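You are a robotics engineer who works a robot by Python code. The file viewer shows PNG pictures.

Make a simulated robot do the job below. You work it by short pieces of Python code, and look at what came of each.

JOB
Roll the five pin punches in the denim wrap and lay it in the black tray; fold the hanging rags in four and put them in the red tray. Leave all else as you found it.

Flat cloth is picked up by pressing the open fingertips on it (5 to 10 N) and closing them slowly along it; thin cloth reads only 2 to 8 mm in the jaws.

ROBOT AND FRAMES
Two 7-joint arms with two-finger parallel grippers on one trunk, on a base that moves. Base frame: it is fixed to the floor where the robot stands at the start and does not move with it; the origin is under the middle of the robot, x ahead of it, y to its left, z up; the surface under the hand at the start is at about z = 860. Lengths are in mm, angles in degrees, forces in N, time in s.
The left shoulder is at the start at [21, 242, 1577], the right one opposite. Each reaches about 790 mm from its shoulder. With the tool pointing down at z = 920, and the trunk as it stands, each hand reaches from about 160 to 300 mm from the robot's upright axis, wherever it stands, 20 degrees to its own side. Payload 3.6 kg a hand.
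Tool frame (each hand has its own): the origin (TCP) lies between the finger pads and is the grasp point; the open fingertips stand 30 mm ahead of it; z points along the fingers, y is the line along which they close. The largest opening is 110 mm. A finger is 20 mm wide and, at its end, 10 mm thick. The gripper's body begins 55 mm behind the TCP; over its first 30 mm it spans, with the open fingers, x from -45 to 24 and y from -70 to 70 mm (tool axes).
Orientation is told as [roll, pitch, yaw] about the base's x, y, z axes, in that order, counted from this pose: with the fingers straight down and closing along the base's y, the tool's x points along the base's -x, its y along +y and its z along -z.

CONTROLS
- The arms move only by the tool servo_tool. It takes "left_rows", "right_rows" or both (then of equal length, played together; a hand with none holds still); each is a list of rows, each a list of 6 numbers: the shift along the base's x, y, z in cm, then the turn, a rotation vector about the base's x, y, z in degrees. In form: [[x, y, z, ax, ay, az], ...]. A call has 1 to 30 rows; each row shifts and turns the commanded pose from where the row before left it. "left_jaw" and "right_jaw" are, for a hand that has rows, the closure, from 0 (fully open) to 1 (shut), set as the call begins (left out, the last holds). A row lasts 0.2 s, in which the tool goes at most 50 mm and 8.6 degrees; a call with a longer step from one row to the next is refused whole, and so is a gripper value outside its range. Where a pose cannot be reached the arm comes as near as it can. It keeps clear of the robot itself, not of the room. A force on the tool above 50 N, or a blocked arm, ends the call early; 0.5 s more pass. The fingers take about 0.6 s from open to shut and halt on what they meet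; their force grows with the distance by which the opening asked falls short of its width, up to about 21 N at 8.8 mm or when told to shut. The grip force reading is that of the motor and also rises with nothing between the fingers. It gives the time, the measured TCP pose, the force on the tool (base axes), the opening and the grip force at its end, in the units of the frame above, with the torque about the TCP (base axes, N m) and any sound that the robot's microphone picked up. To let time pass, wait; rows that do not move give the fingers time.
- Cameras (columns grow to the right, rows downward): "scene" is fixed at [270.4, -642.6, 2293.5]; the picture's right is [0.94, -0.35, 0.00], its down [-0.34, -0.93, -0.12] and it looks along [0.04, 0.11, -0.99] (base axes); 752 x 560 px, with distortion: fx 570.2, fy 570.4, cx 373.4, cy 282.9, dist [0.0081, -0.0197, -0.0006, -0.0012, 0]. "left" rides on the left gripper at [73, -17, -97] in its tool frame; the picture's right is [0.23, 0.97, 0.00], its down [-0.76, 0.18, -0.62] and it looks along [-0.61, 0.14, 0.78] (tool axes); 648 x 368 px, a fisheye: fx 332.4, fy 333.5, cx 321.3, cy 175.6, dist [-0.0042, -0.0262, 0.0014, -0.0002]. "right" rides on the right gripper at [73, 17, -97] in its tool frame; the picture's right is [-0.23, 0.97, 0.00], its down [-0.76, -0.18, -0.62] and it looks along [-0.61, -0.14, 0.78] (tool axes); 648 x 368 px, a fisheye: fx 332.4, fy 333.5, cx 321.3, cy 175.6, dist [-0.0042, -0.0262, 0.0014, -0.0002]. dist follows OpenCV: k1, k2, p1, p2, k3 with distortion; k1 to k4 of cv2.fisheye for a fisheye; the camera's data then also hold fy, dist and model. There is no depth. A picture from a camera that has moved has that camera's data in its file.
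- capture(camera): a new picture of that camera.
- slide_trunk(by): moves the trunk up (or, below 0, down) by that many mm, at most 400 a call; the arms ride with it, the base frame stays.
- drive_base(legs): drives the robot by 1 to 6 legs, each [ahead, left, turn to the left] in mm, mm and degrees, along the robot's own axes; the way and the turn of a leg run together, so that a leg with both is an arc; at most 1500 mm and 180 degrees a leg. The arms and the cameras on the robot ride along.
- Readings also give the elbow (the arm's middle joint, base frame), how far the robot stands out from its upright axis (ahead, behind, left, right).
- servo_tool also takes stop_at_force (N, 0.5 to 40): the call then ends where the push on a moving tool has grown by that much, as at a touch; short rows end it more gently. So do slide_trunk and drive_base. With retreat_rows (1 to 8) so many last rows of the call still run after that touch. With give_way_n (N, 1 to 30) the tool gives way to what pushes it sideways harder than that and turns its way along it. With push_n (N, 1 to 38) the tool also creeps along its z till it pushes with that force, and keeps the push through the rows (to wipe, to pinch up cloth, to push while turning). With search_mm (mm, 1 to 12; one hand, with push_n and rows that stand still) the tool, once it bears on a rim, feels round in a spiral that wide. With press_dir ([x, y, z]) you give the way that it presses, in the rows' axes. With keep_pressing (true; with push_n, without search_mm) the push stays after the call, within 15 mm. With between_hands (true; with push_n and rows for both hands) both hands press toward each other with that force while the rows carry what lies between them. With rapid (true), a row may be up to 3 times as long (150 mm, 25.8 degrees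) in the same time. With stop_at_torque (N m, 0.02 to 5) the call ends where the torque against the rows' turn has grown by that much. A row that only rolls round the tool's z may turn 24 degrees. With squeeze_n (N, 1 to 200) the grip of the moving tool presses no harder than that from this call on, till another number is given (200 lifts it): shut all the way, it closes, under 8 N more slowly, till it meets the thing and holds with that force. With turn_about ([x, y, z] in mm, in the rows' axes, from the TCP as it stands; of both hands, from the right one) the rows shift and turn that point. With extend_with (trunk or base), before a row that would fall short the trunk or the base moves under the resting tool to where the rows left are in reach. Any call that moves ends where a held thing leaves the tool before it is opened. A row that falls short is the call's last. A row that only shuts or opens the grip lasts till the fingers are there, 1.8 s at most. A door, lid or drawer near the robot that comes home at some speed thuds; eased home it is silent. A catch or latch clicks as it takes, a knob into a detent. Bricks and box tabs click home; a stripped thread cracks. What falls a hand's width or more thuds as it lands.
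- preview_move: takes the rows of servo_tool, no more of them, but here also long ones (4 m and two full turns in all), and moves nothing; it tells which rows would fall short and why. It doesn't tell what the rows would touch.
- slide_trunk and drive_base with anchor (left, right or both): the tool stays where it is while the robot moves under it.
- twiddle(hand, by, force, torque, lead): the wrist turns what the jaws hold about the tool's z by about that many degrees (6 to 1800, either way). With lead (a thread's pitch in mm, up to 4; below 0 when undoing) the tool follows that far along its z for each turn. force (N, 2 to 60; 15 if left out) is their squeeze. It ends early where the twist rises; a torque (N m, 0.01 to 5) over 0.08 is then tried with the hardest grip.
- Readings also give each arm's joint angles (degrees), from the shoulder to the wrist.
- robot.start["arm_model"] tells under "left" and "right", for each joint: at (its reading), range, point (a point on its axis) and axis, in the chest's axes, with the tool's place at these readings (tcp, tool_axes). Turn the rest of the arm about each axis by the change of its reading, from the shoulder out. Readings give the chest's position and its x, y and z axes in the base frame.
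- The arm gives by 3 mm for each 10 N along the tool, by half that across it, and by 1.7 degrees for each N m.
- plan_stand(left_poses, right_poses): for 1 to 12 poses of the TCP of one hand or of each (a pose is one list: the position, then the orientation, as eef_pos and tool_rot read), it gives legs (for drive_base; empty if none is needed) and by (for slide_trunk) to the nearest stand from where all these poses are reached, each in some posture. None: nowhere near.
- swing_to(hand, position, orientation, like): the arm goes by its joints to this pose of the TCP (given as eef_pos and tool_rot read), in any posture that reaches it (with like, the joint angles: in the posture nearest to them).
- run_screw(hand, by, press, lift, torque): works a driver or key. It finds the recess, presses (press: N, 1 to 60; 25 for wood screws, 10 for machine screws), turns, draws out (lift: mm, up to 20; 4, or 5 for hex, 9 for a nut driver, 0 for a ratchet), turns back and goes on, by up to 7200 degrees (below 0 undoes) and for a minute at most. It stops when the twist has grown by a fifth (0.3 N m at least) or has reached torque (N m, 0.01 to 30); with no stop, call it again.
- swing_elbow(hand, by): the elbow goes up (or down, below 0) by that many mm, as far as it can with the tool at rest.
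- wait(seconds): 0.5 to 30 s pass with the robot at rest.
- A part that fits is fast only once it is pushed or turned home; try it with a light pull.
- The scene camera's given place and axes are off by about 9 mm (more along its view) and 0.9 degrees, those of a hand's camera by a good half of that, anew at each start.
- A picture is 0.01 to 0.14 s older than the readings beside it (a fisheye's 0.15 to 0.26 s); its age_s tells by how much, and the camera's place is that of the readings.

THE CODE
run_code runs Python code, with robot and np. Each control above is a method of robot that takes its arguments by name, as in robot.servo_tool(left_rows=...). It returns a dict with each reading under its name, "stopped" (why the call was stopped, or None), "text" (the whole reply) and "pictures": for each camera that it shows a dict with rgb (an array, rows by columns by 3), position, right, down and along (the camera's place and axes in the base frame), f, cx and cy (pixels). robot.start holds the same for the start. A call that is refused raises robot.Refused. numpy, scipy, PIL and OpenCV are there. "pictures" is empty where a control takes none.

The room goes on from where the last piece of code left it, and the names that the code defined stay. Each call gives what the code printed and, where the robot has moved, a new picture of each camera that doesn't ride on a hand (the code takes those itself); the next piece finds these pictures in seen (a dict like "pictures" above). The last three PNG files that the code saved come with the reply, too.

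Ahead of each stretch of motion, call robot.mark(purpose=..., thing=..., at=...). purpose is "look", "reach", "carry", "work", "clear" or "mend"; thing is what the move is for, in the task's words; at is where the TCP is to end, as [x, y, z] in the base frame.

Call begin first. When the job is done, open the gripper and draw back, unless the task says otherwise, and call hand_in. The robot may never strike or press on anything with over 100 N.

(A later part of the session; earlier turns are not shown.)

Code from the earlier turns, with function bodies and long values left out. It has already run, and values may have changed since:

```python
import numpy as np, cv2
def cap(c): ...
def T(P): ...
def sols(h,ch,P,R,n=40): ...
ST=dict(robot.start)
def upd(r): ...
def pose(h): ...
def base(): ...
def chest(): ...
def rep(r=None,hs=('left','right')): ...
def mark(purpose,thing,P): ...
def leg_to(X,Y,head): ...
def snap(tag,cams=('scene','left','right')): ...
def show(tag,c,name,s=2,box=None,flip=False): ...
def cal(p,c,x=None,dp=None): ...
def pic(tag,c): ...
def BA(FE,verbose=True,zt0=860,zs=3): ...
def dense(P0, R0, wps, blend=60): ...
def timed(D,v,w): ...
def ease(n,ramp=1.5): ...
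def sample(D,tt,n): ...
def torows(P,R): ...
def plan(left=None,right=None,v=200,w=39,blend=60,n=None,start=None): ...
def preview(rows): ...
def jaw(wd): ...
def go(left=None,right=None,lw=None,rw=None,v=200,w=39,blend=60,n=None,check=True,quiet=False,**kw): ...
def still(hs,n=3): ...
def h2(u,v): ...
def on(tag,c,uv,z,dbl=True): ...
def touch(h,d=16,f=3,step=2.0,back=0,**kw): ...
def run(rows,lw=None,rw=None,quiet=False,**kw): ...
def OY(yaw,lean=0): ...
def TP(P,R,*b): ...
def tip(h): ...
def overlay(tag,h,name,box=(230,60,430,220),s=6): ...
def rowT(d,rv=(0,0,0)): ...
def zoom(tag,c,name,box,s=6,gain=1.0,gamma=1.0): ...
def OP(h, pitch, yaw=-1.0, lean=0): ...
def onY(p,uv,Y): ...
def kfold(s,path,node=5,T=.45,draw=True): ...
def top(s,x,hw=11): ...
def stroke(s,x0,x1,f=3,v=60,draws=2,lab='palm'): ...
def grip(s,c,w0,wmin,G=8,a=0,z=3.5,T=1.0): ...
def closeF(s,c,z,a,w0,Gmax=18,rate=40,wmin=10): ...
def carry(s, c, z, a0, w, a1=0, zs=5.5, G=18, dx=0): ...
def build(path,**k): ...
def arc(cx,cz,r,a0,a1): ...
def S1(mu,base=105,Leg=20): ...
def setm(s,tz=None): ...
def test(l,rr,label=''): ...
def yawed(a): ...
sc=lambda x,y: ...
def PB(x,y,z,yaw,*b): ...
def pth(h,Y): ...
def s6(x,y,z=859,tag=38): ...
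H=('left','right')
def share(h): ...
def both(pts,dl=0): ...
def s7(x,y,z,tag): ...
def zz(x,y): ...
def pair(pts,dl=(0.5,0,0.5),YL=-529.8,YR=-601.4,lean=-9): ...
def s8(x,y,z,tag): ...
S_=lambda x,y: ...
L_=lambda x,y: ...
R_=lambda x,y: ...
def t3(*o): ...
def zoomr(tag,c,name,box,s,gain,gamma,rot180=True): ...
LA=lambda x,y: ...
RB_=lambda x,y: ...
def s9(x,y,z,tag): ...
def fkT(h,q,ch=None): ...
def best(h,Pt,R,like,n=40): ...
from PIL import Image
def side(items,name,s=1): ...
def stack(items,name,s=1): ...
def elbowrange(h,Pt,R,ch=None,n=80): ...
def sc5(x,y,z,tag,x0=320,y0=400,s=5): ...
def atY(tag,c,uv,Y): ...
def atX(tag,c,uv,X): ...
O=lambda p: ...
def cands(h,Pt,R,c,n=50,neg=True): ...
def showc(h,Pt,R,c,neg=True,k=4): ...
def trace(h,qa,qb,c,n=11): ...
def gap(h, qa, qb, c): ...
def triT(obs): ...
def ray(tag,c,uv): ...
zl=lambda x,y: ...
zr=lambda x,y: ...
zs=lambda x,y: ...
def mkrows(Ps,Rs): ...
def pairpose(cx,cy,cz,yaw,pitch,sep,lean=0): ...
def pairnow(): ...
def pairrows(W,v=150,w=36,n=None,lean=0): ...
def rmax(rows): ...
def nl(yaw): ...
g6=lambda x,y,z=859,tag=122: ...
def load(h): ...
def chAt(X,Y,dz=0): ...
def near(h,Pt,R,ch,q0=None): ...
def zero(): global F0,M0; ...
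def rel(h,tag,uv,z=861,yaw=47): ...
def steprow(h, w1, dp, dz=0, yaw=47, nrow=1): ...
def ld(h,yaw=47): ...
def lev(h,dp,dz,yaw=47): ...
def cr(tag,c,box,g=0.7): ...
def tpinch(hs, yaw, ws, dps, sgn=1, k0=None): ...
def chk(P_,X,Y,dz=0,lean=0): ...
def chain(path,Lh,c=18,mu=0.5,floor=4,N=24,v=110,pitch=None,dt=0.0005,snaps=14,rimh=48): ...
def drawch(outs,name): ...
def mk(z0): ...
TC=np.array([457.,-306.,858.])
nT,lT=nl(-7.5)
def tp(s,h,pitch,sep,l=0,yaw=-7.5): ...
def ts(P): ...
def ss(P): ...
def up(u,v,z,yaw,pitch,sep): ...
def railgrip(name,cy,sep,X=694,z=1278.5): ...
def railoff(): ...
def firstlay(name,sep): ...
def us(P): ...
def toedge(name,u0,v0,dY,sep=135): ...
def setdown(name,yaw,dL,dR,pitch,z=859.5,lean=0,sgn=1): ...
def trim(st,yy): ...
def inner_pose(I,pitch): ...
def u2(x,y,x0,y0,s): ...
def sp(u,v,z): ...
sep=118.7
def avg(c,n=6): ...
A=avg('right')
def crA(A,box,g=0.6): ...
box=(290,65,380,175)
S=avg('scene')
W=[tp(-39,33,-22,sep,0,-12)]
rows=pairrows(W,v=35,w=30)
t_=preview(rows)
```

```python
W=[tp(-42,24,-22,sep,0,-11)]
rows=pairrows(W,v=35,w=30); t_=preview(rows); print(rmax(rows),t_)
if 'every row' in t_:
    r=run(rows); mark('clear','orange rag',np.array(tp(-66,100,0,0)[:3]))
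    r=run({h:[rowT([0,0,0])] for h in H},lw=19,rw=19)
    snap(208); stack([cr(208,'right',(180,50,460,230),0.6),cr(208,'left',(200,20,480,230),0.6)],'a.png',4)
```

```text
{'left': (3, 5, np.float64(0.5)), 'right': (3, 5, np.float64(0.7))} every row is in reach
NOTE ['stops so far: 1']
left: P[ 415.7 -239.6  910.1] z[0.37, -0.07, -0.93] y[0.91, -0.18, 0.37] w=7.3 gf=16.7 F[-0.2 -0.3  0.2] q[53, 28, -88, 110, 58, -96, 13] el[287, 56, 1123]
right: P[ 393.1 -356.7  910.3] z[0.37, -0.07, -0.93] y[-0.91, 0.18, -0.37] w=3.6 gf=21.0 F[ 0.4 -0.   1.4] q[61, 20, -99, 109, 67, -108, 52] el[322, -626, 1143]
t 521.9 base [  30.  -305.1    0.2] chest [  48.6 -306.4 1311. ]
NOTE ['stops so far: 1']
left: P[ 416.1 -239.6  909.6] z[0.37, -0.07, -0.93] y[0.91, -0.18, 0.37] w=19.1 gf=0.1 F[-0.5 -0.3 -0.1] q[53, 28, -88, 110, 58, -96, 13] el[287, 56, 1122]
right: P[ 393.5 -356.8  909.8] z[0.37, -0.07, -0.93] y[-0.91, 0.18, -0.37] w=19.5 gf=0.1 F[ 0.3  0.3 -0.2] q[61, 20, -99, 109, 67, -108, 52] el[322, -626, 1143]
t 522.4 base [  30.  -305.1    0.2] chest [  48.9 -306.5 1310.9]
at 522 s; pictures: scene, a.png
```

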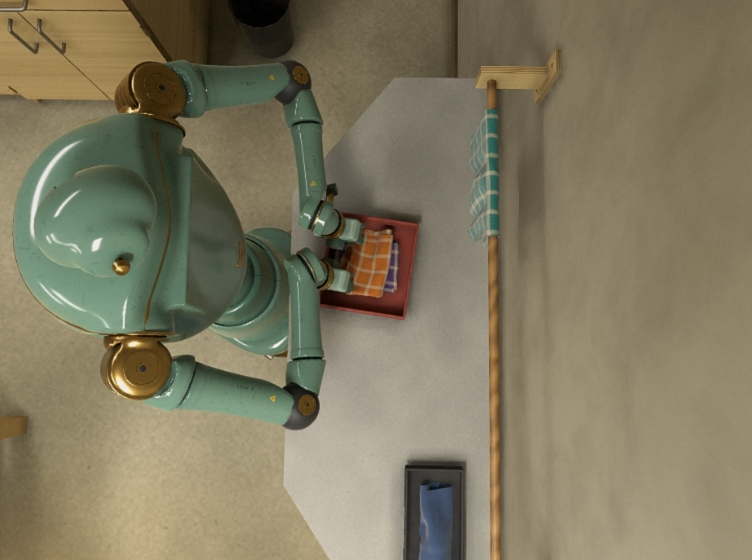

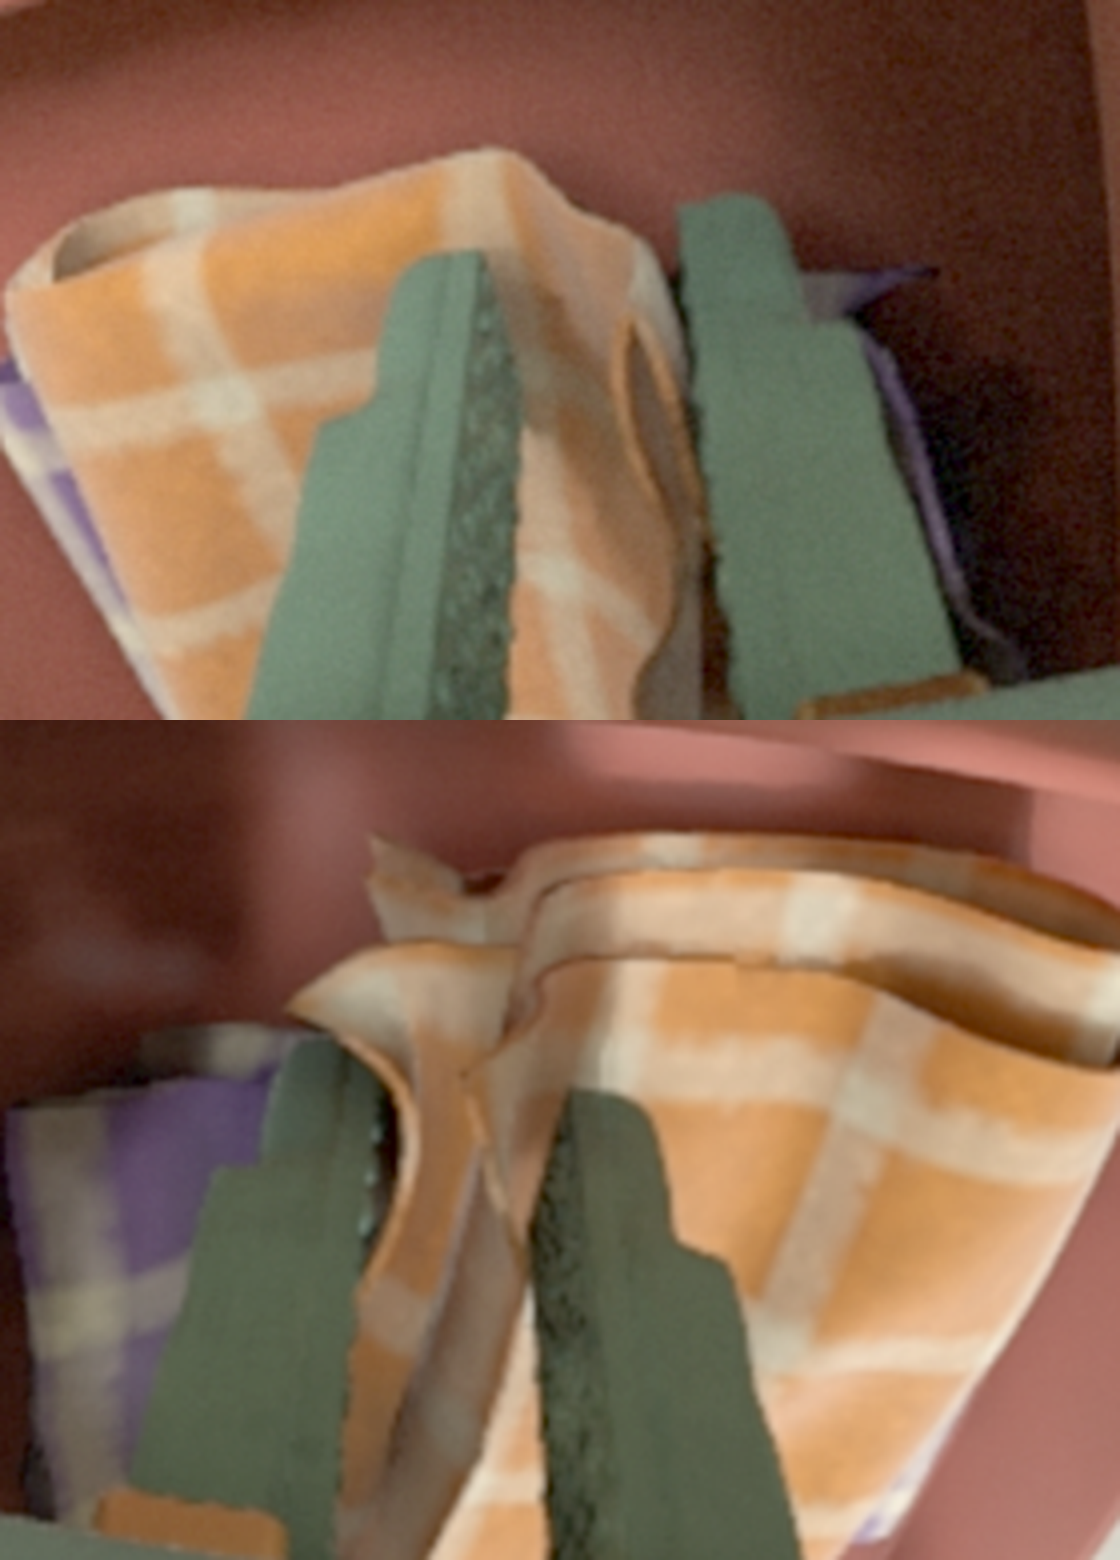

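```python
A=avg('right',8); crA(A,(270,70,390,230),0.55).resize((960,1280),Image.BICUBIC).save('a.png')
S=avg('scene'); crA(S,(325,230,385,295),0.5).resize((960,1040),Image.BICUBIC).save('b.png')
A2=avg('left',6); crA(A2,(250,40,380,240),0.55).resize((780,1200),Image.BICUBIC).save('c.png')
```

```text
at 522 s; pictures: a.png, b.png, c.png
```

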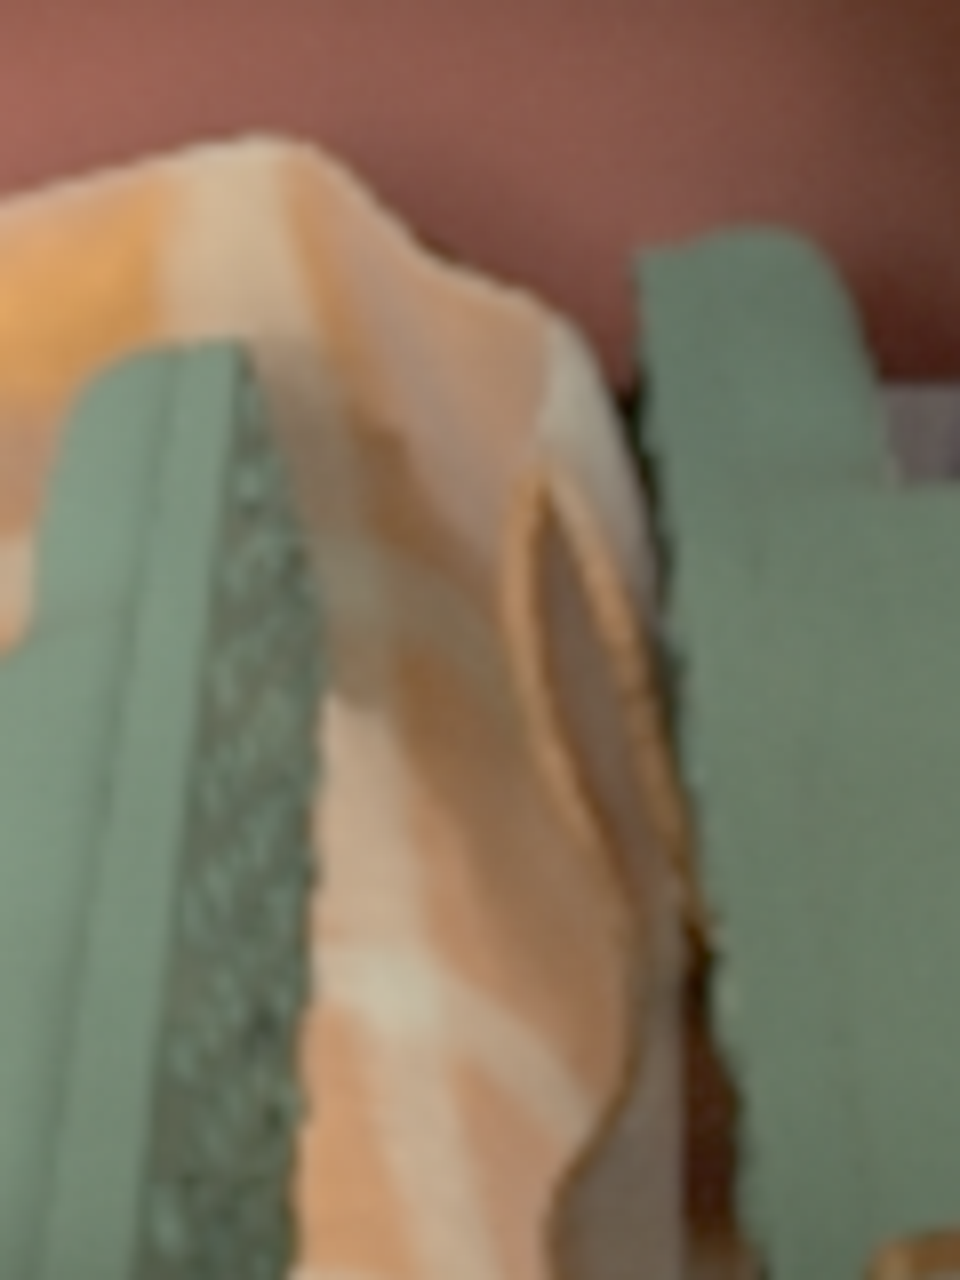

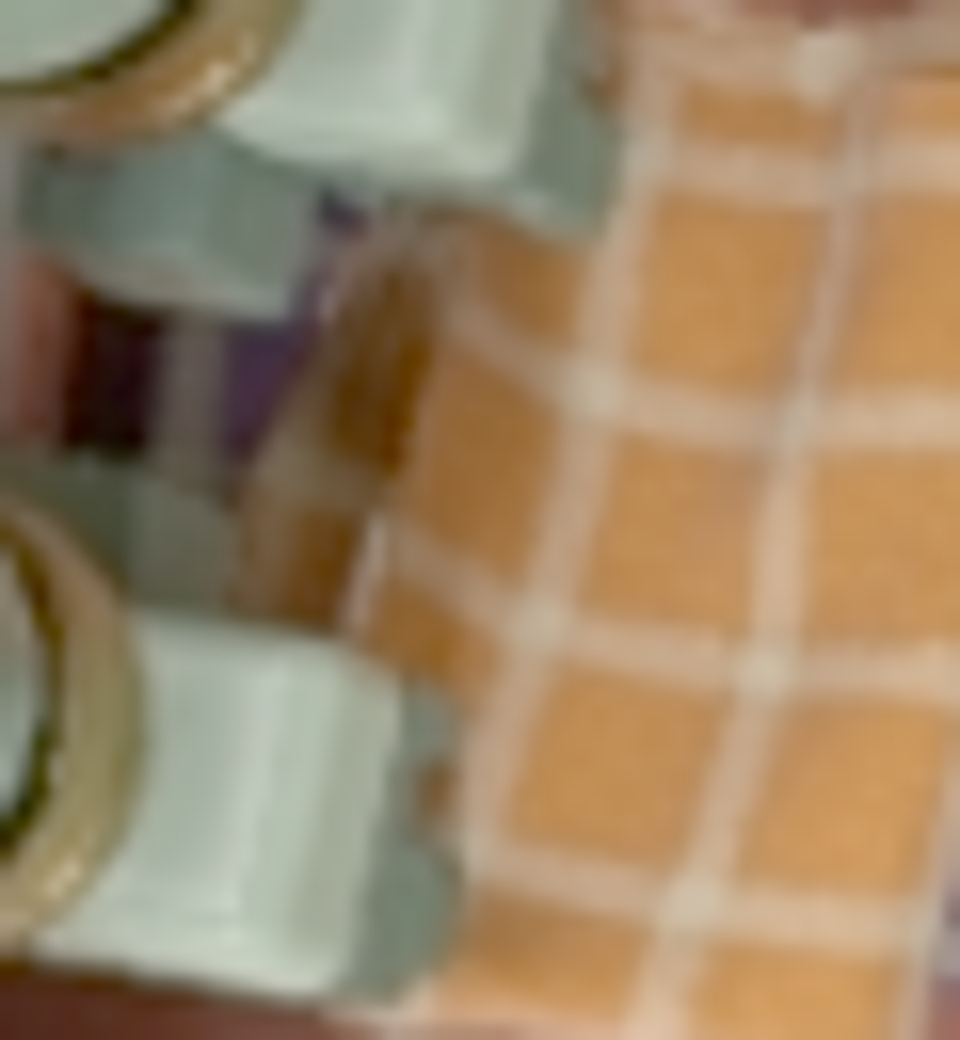

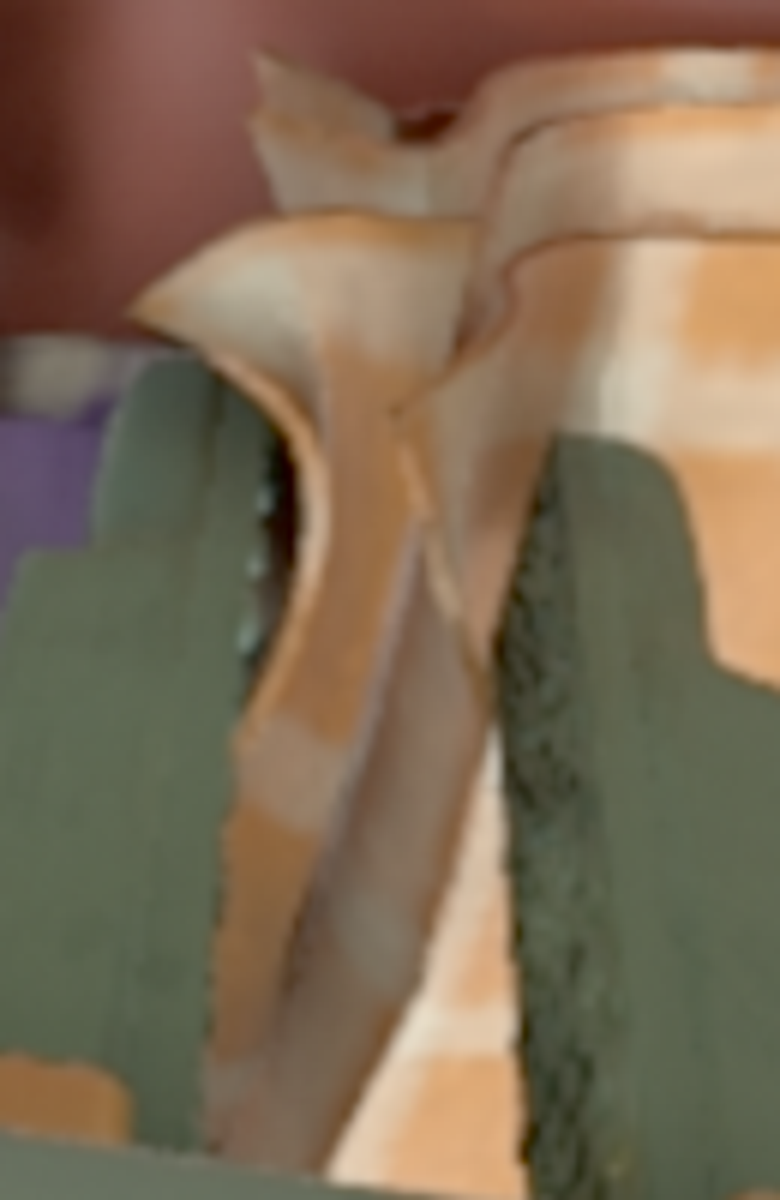

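```python
def tq(s,l,h): return TC+s*nT+l*lT+[0,0,h]
print(ts(tip('right')),ts(tip('left')))
s0,l0=ts(tip('right')); RR=OP('right',-18,-11)
mark('mend','orange rag',TP(tq(-20,l0+11,62),RR)[0])
r=run({h:[rowT([0,0,0])] for h in H},lw=0,rw=0)
rows=plan(right=[TP(tq(s0+6,l0+3,42),OP('right',-20,-11)),TP(tq(-20,l0+11,62),RR)],v=50,w=20,blend=15); t_=preview(rows); print(rmax(rows),t_)
if 'every row' in t_ and ST['right_gripper_width']>2:
    r=run(rows); snap(209); stack([cr(209,'right',(180,30,460,230),0.6),cr(209,'left',(200,20,480,230),0.6)],'a.png',4); zoom(209,'scene','b.png',(320,205,420,320),s=9,gamma=0.6)
```

```text
(-45.1, -59.4) (-38.1, 59.7)
NOTE ['stops so far: 1']
left: P[ 415.5 -239.7  909.8] z[0.37, -0.07, -0.93] y[0.91, -0.18, 0.38] w=6.9 gf=20.6 F[-0.3 -0.4  0. ] q[53, 28, -88, 110, 58, -96, 13] el[287, 56, 1122]
right: P[ 393.8 -356.8  910.5] z[0.37, -0.07, -0.93] y[-0.91, 0.18, -0.37] w=4.0 gf=21.3 F[0.3 0.4 0. ] q[61, 20, -99, 109, 67, -108, 52] el[323, -626, 1143]
t 523.1 base [  30.  -305.1    0.2] chest [  48.9 -306.5 1311. ]
{'right': (7, 8, np.float64(0.8))} every row is in reach
NOTE ['stops so far: 1']
right: P[ 420.9 -348.5  948.1] z[0.31, -0.06, -0.95] y[-0.93, 0.18, -0.31] w=4.0 gf=20.8 F[-0.3  2.1 -1.7] q[66, 20, -94, 107, 77, -108, 46] el[337, -625, 1167]
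t 524.8 base [  30.  -305.1    0.2] chest [  48.8 -306.3 1311. ]
at 525 s; pictures: scene, a.png, b.png
```

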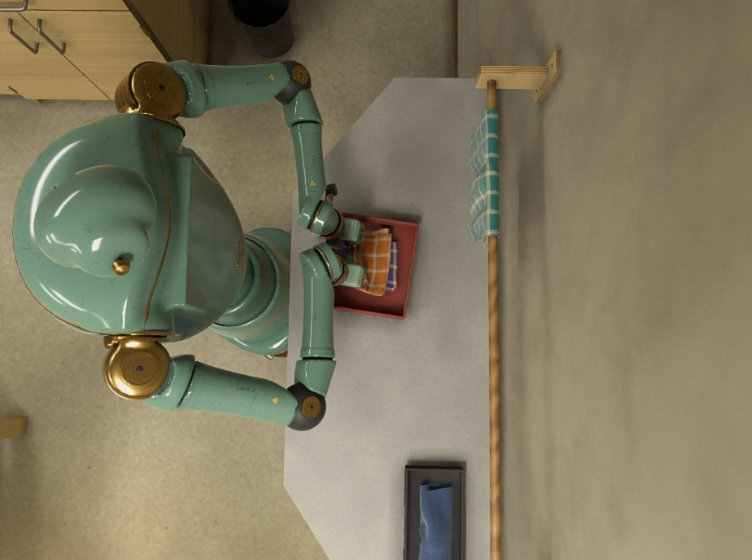

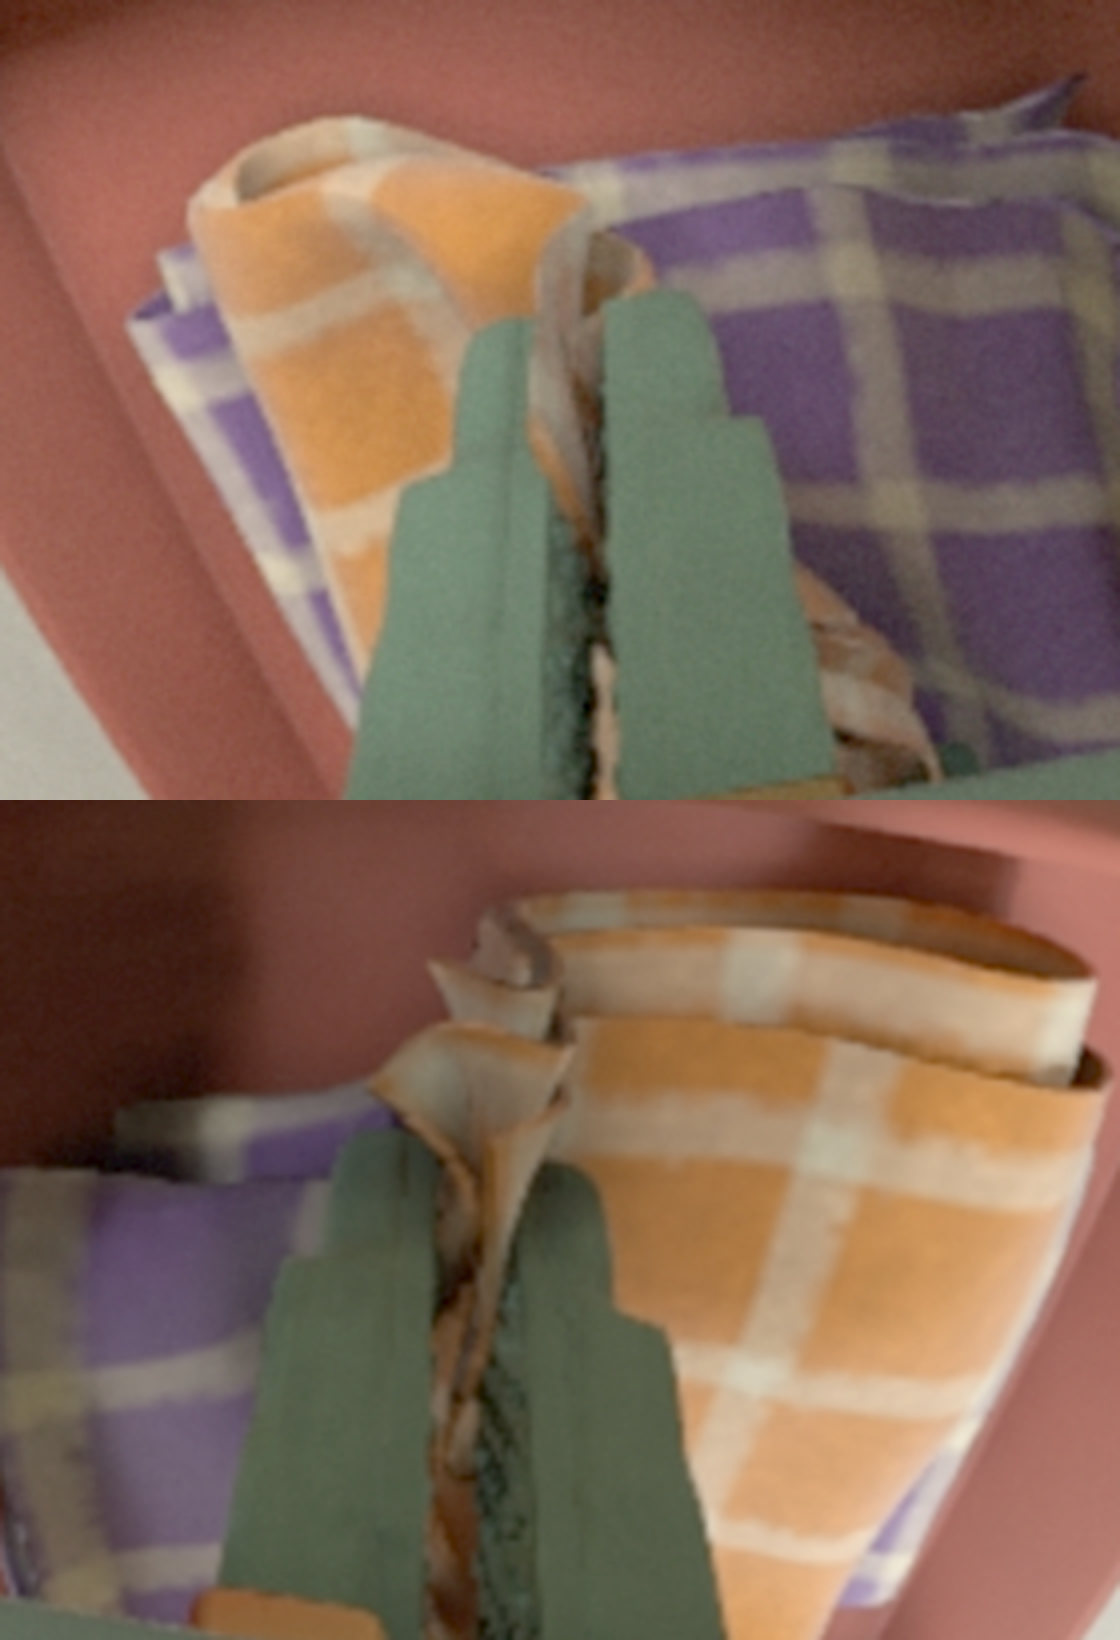

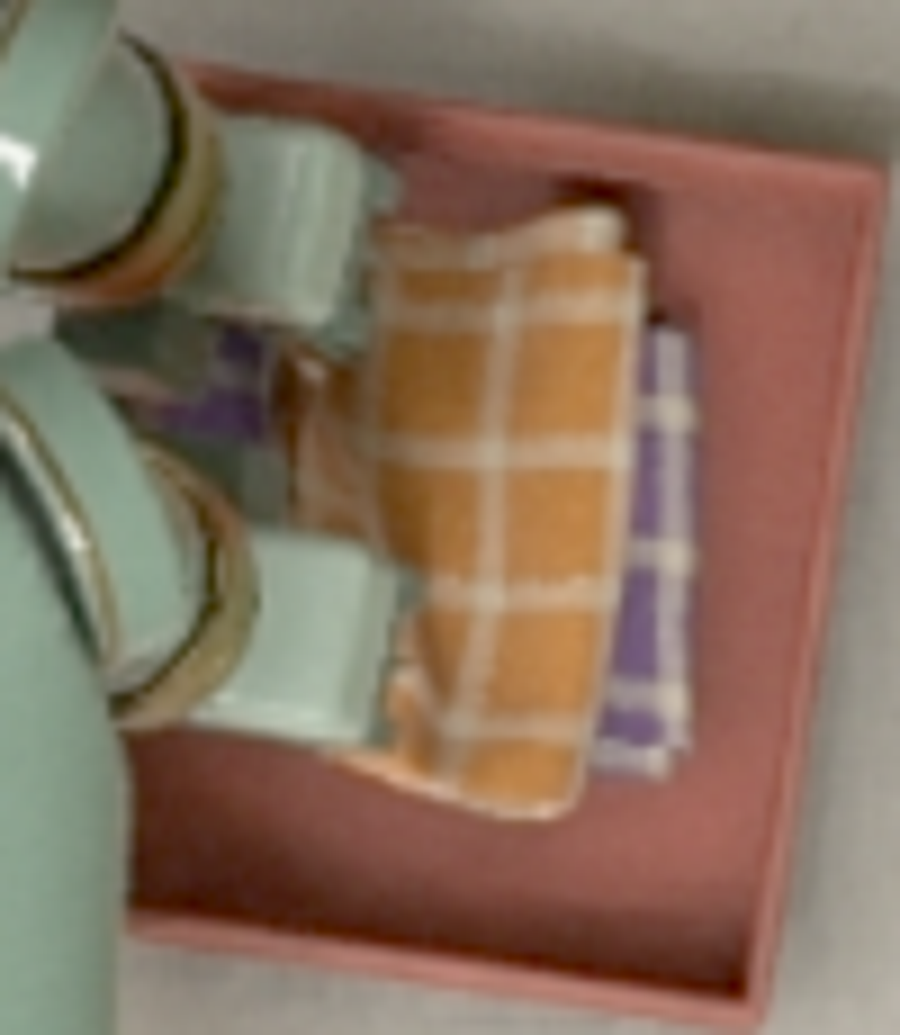

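```python
A=avg('right',10); crA(A,(280,55,380,185),0.6).resize((1000,1300),Image.BICUBIC).save('a.png')
crA(A,(350,150,440,240),0.5).resize((900,900),Image.BICUBIC).save('b.png')
rep(upd(robot.wait(seconds=0.5))) if False else print(T(ST['left_force']),T(ST['right_force']))
```

```text
[ 0.3 -1.9  1.6] [-0.3  2.1 -1.7]
at 525 s; pictures: a.png, b.png
```

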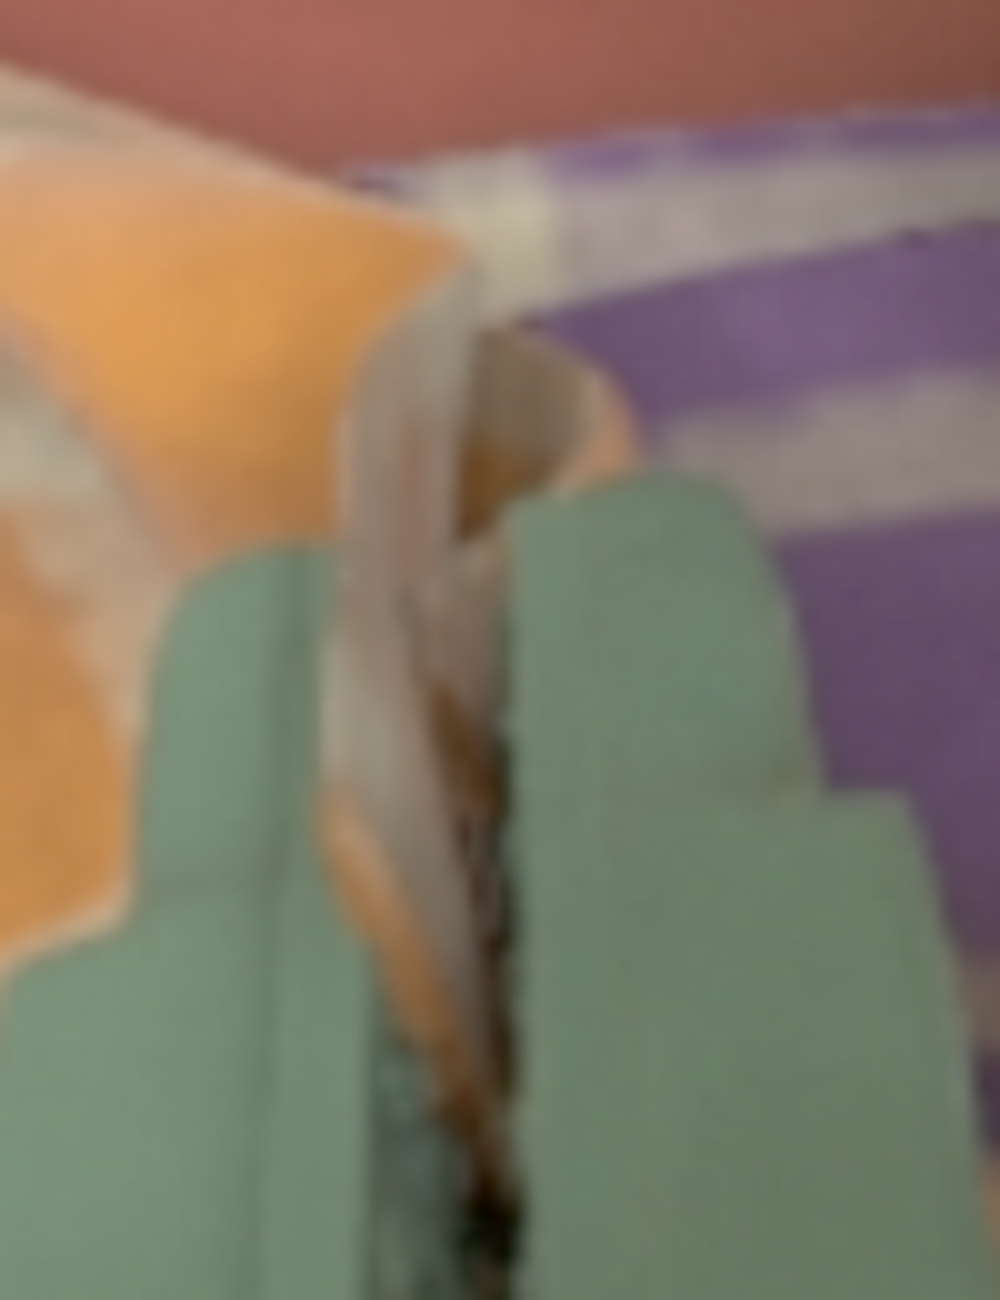

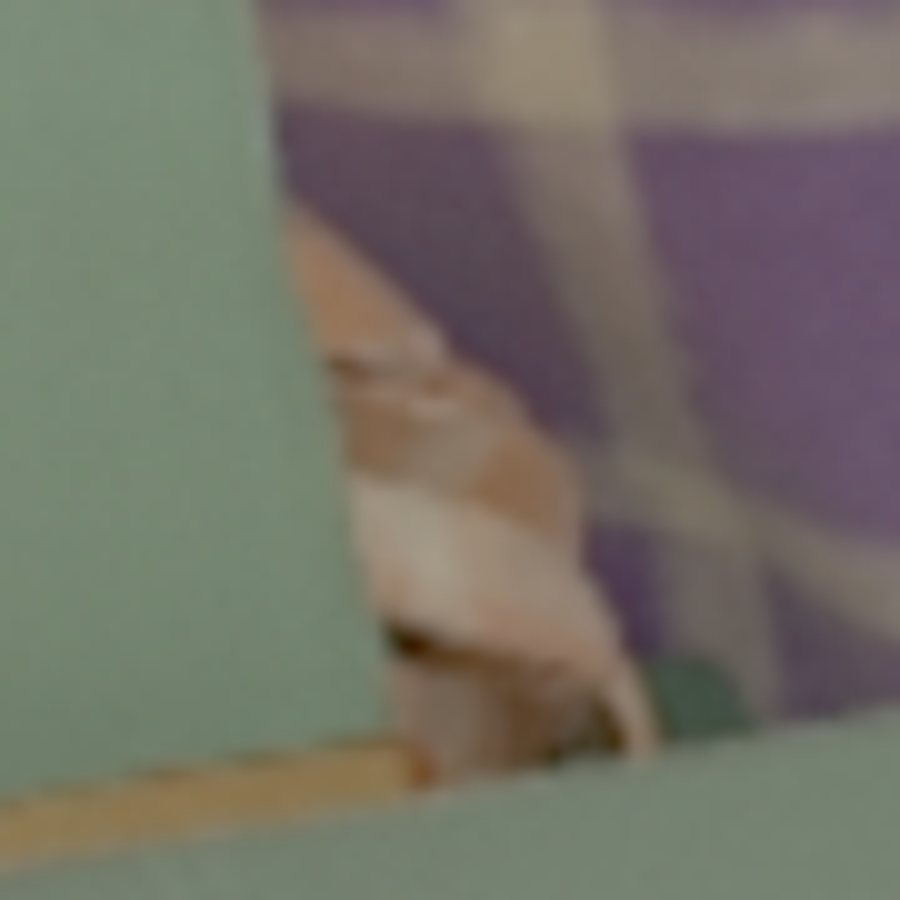

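```python
mark('carry','orange rag',TP(tq(-45,-58,25),OP('right',-22,-11))[0])
rows=plan(right=[TP(tq(-38,-54,42),OP('right',-20,-11)),TP(tq(-46,-58,26),OP('right',-22,-11))],v=60,w=20,blend=15)
r=run(rows,quiet=True)
p=pairnow(); print(p.round(1),ts(p[:3])); sep=p[5]
mark('clear','orange rag',np.array(tp(-62,105,0,0)[:3]))
W=[tp(-46,25,-22,sep,0,-10.5),tp(-55,27,-20,sep,0,-10),tp(-65,36,-16,sep,0,-8.5),tp(-67,52,-14,sep,0,-7.5),tp(-62,75,-14,sep,0,-7.5)]
rows=pairrows(W,v=45,w=25); rows={h:[rowT([0,0,0])]+x for h,x in rows.items()}; t_=preview(rows); print(rmax(rows),t_)
if 'every row' in t_:
    r=run(rows,lw=19,rw=19); snap(210); stack([cr(210,'right',(160,20,480,240),0.6),cr(210,'left',(160,10,480,240),0.6)],'a.png',3.5); zoom(210,'scene','b.png',(320,205,420,320),s=9,gamma=0.6)
```

```text
NOTE ['stops so far: 1']
[ 415.3 -300.1  883.2  -11.1  -21.9  118.3] (-42.1, 0.4)
{'left': (10, 9, np.float64(2.7)), 'right': (10, 9, np.float64(2.6))} every row is in reach
NOTE ['stops so far: 1']
left: P[ 395.9 -237.4  962.1] z[0.24, -0.04, -0.97] y[0.96, -0.13, 0.25] w=18.8 gf=0.0 F[-0.5 -0.1 -0.2] q[58, 28, -85, 116, 79, -110, 24] el[306, 55, 1147]
right: P[ 381.1 -355.5  962.1] z[0.25, -0.04, -0.97] y[-0.96, 0.13, -0.25] w=18.8 gf=0.1 F[ 0.2  0.2 -0.1] q[67, 22, -95, 116, 83, -111, 50] el[337, -636, 1174]
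t 529.2 base [  30.  -305.1    0.2] chest [  48.8 -306.6 1311. ]
at 529 s; pictures: scene, a.png, b.png
```

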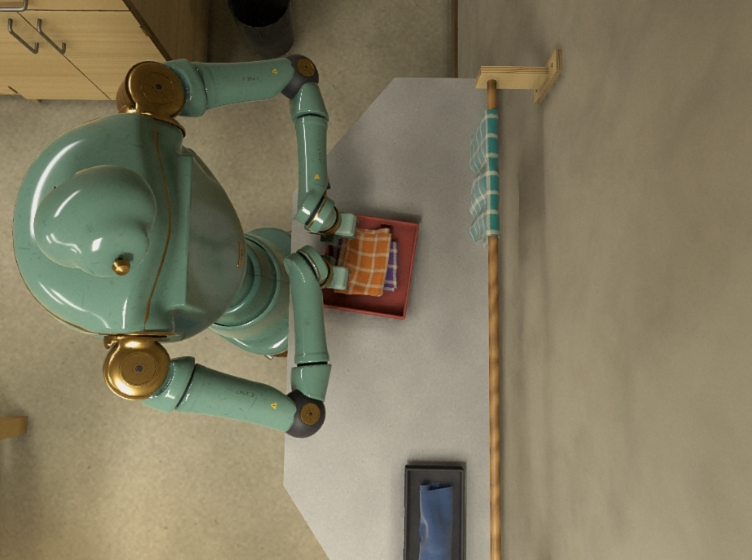

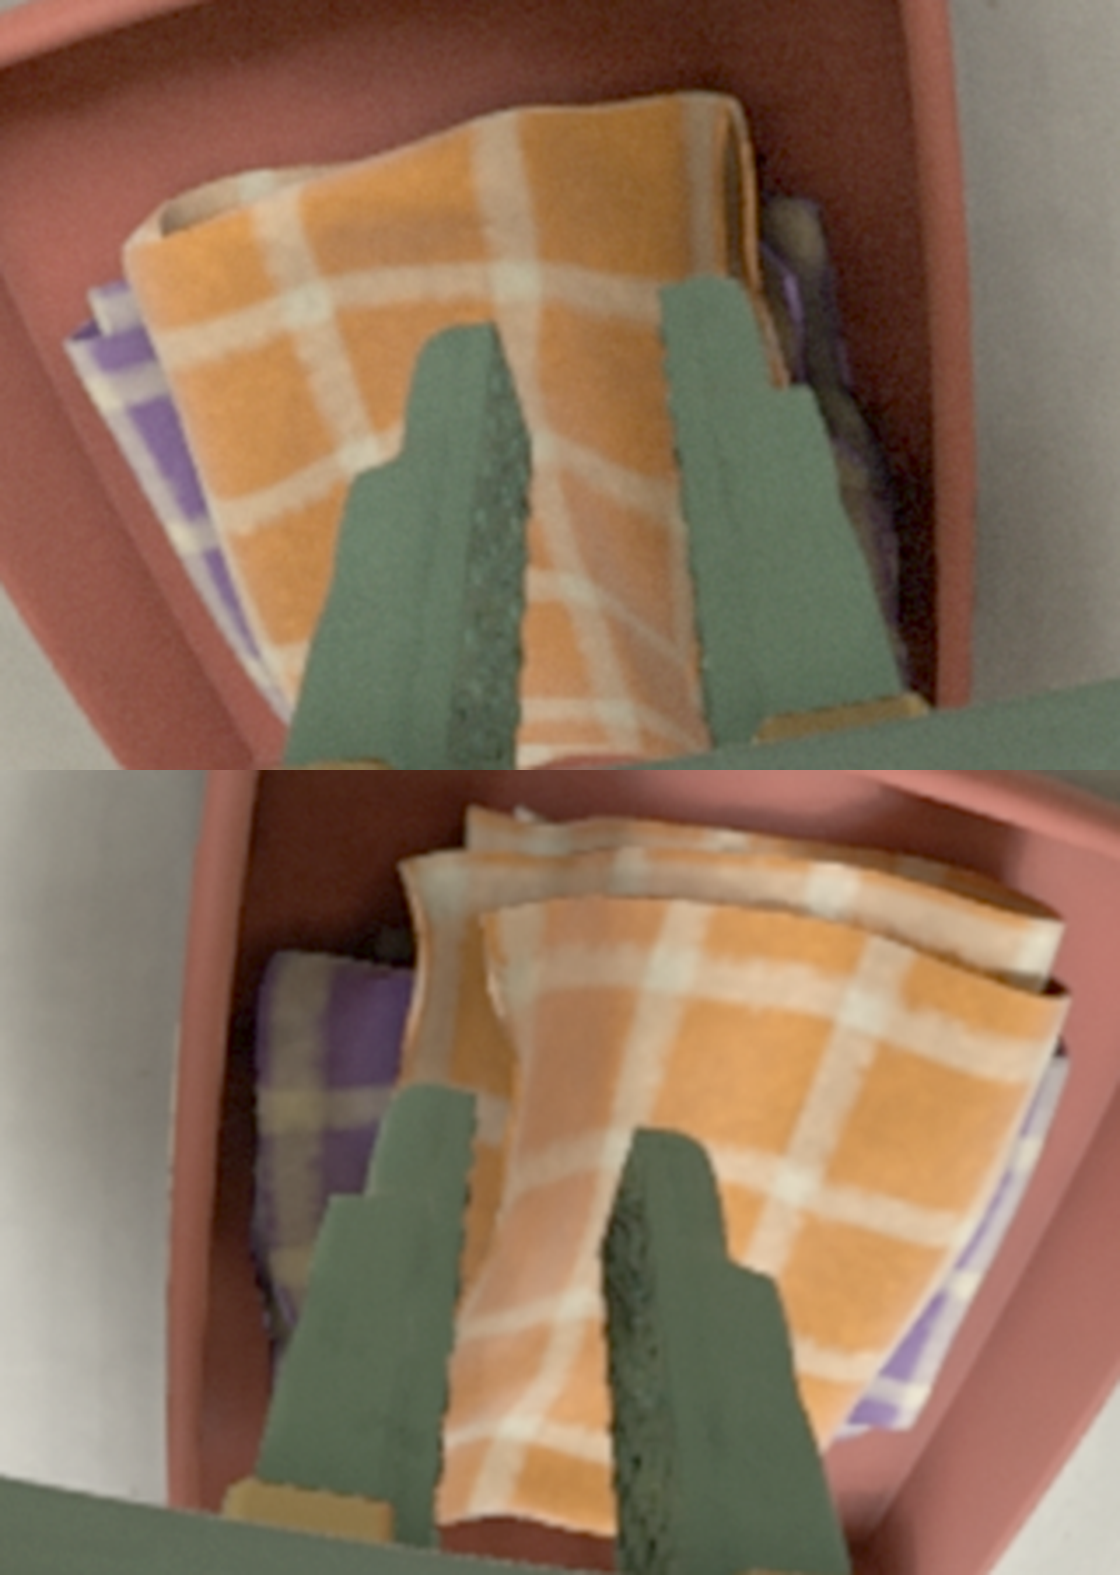

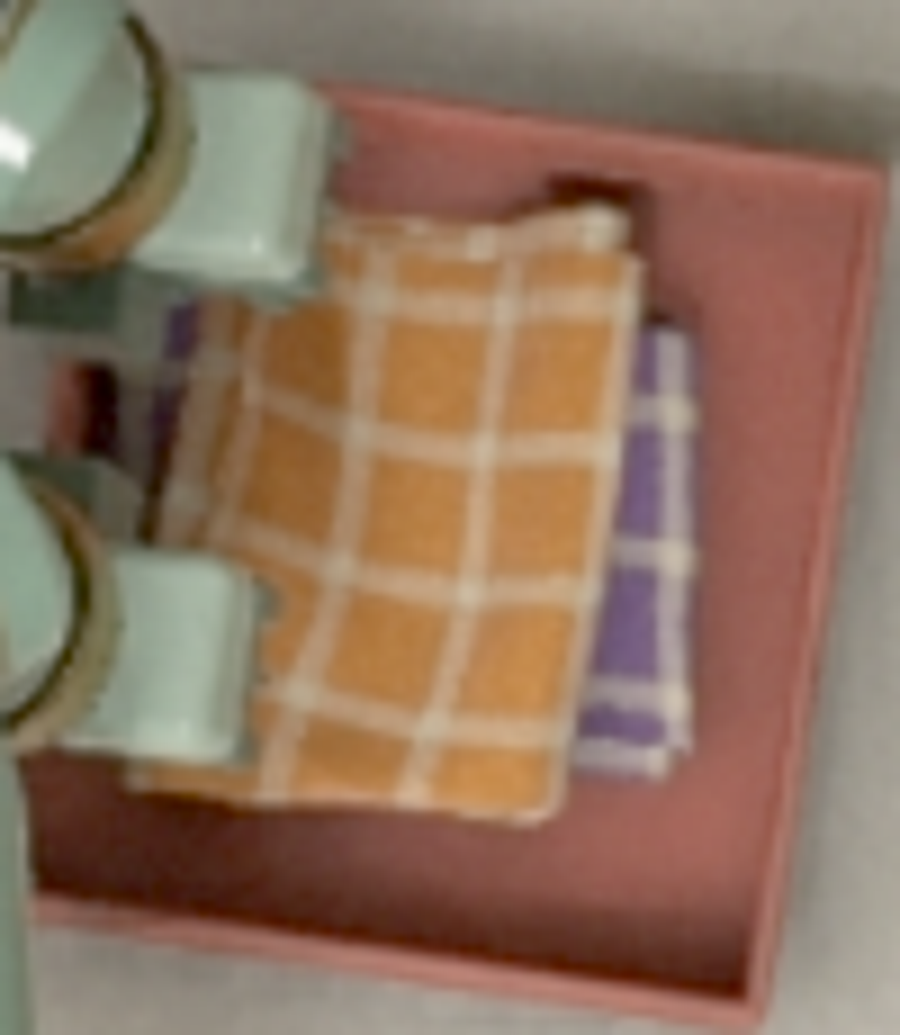

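```python
A=avg('right',8); crA(A,(190,30,420,150),0.5).resize((1380,720),Image.BICUBIC).save('a.png')
A2=avg('left',6); crA(A2,(230,10,480,200),0.55).resize((1250,950),Image.BICUBIC).save('b.png')
snap(211)
print([ts(q) for q in on(211,'right',[u2(735,100,160,20,3.5),u2(125,245,160,20,3.5),u2(510,110,160,20,3.5)],878)])
print([ts(q) for q in on(211,'left',[u2(400,860-770,160,10,3.5),u2(470,805-770,160,10,3.5),u2(482,915-770,160,10,3.5),u2(1062,920-770,160,10,3.5)],876)])
```

```text
[(-74.7, -76.4), (49.9, -68.0), (-37.8, -79.7)]
[(-75.9, 77.0), (-66.5, 87.7), (-60.8, 69.0), (54.7, 89.7)]
at 529 s; pictures: a.png, b.png
```

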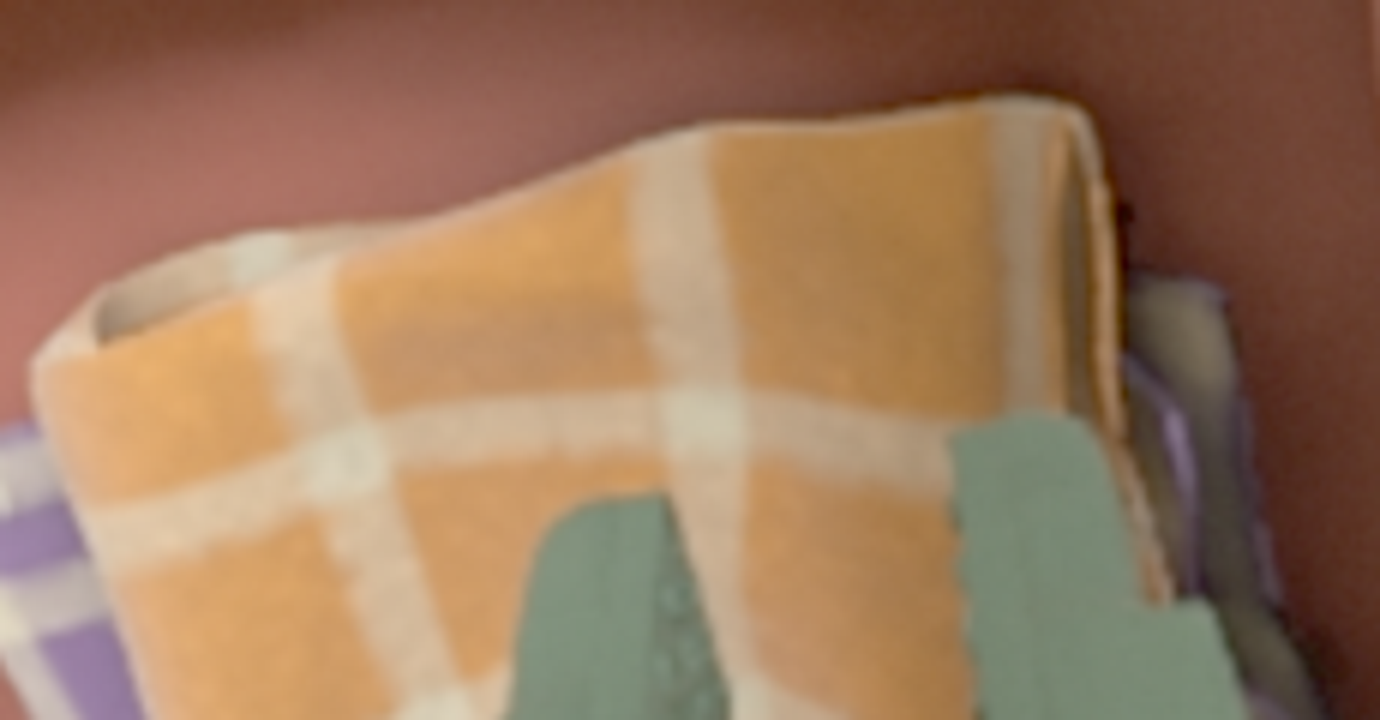

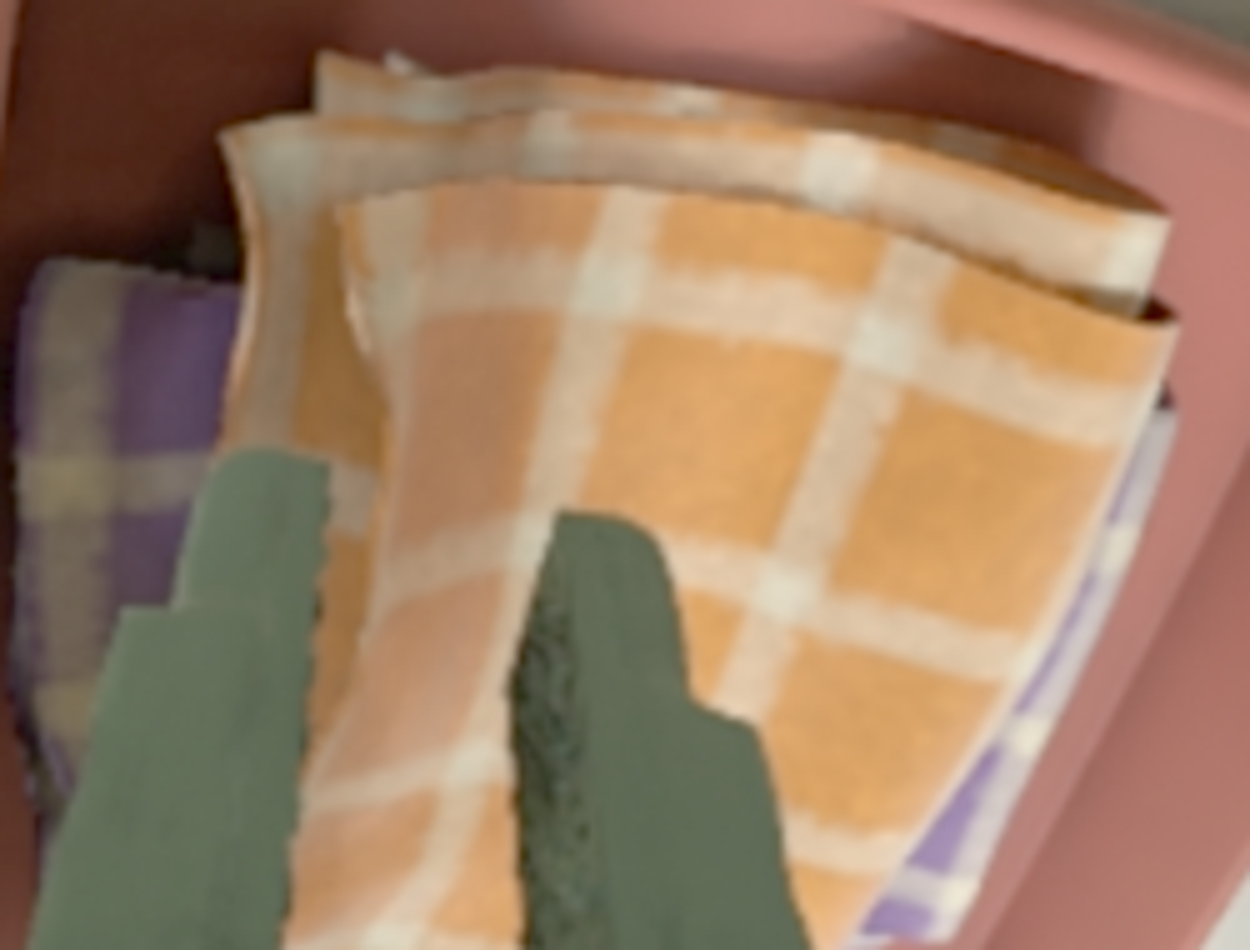

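```python
zoom(211,'scene','a.png',(455,95,515,255),s=7,gamma=0.8)
print(on(211,'scene',[(492.5,109.5),(493.5,236.3)],1286,dbl=False))
for X in (50,70): chk((645,-190,1278,0,-93,193),X,-190); chk((694,-190,1278.5,0,-93,193),X,-190)
print(ST['stands out'])
```

```text
[[ 687.5  -71.3 1286. ]
 [ 686.9 -307.1 1286. ]]
   left ([83, 31, -86, 116, 19, -100, 29], np.float64(0.0), np.float64(0.0), [364.0, 189.0, 1259.0])
   right ([97, 31, -103, 116, 27, -104, 44], np.float64(0.1), np.float64(0.0), [373.0, -566.0, 1323.0])
   left ([82, 29, -84, 104, 14, -88, 24], np.float64(0.1), np.float64(0.0), [369.0, 176.0, 1257.0])
   right ([95, 29, -99, 105, 21, -92, 37], np.float64(0.0), np.float64(0.0), [378.0, -556.0, 1311.0])
   left ([83, 32, -87, 120, 22, -105, 32], np.float64(0.0), np.float64(0.0), [382.0, 193.0, 1262.0])
   right ([99, 31, -105, 120, 31, -109, 48], np.float64(0.0), np.float64(0.0), [392.0, -566.0, 1332.0])
   left ([82, 30, -85, 109, 16, -93, 26], np.float64(0.0), np.float64(0.0), [387.0, 182.0, 1258.0])
   right ([96, 30, -101, 109, 23, -97, 40], np.float64(0.2), np.float64(0.0), [396.0, -561.0, 1316.0])
[410.0, 310.0, 420.0, 390.0]
at 529 s; pictures: a.png
```

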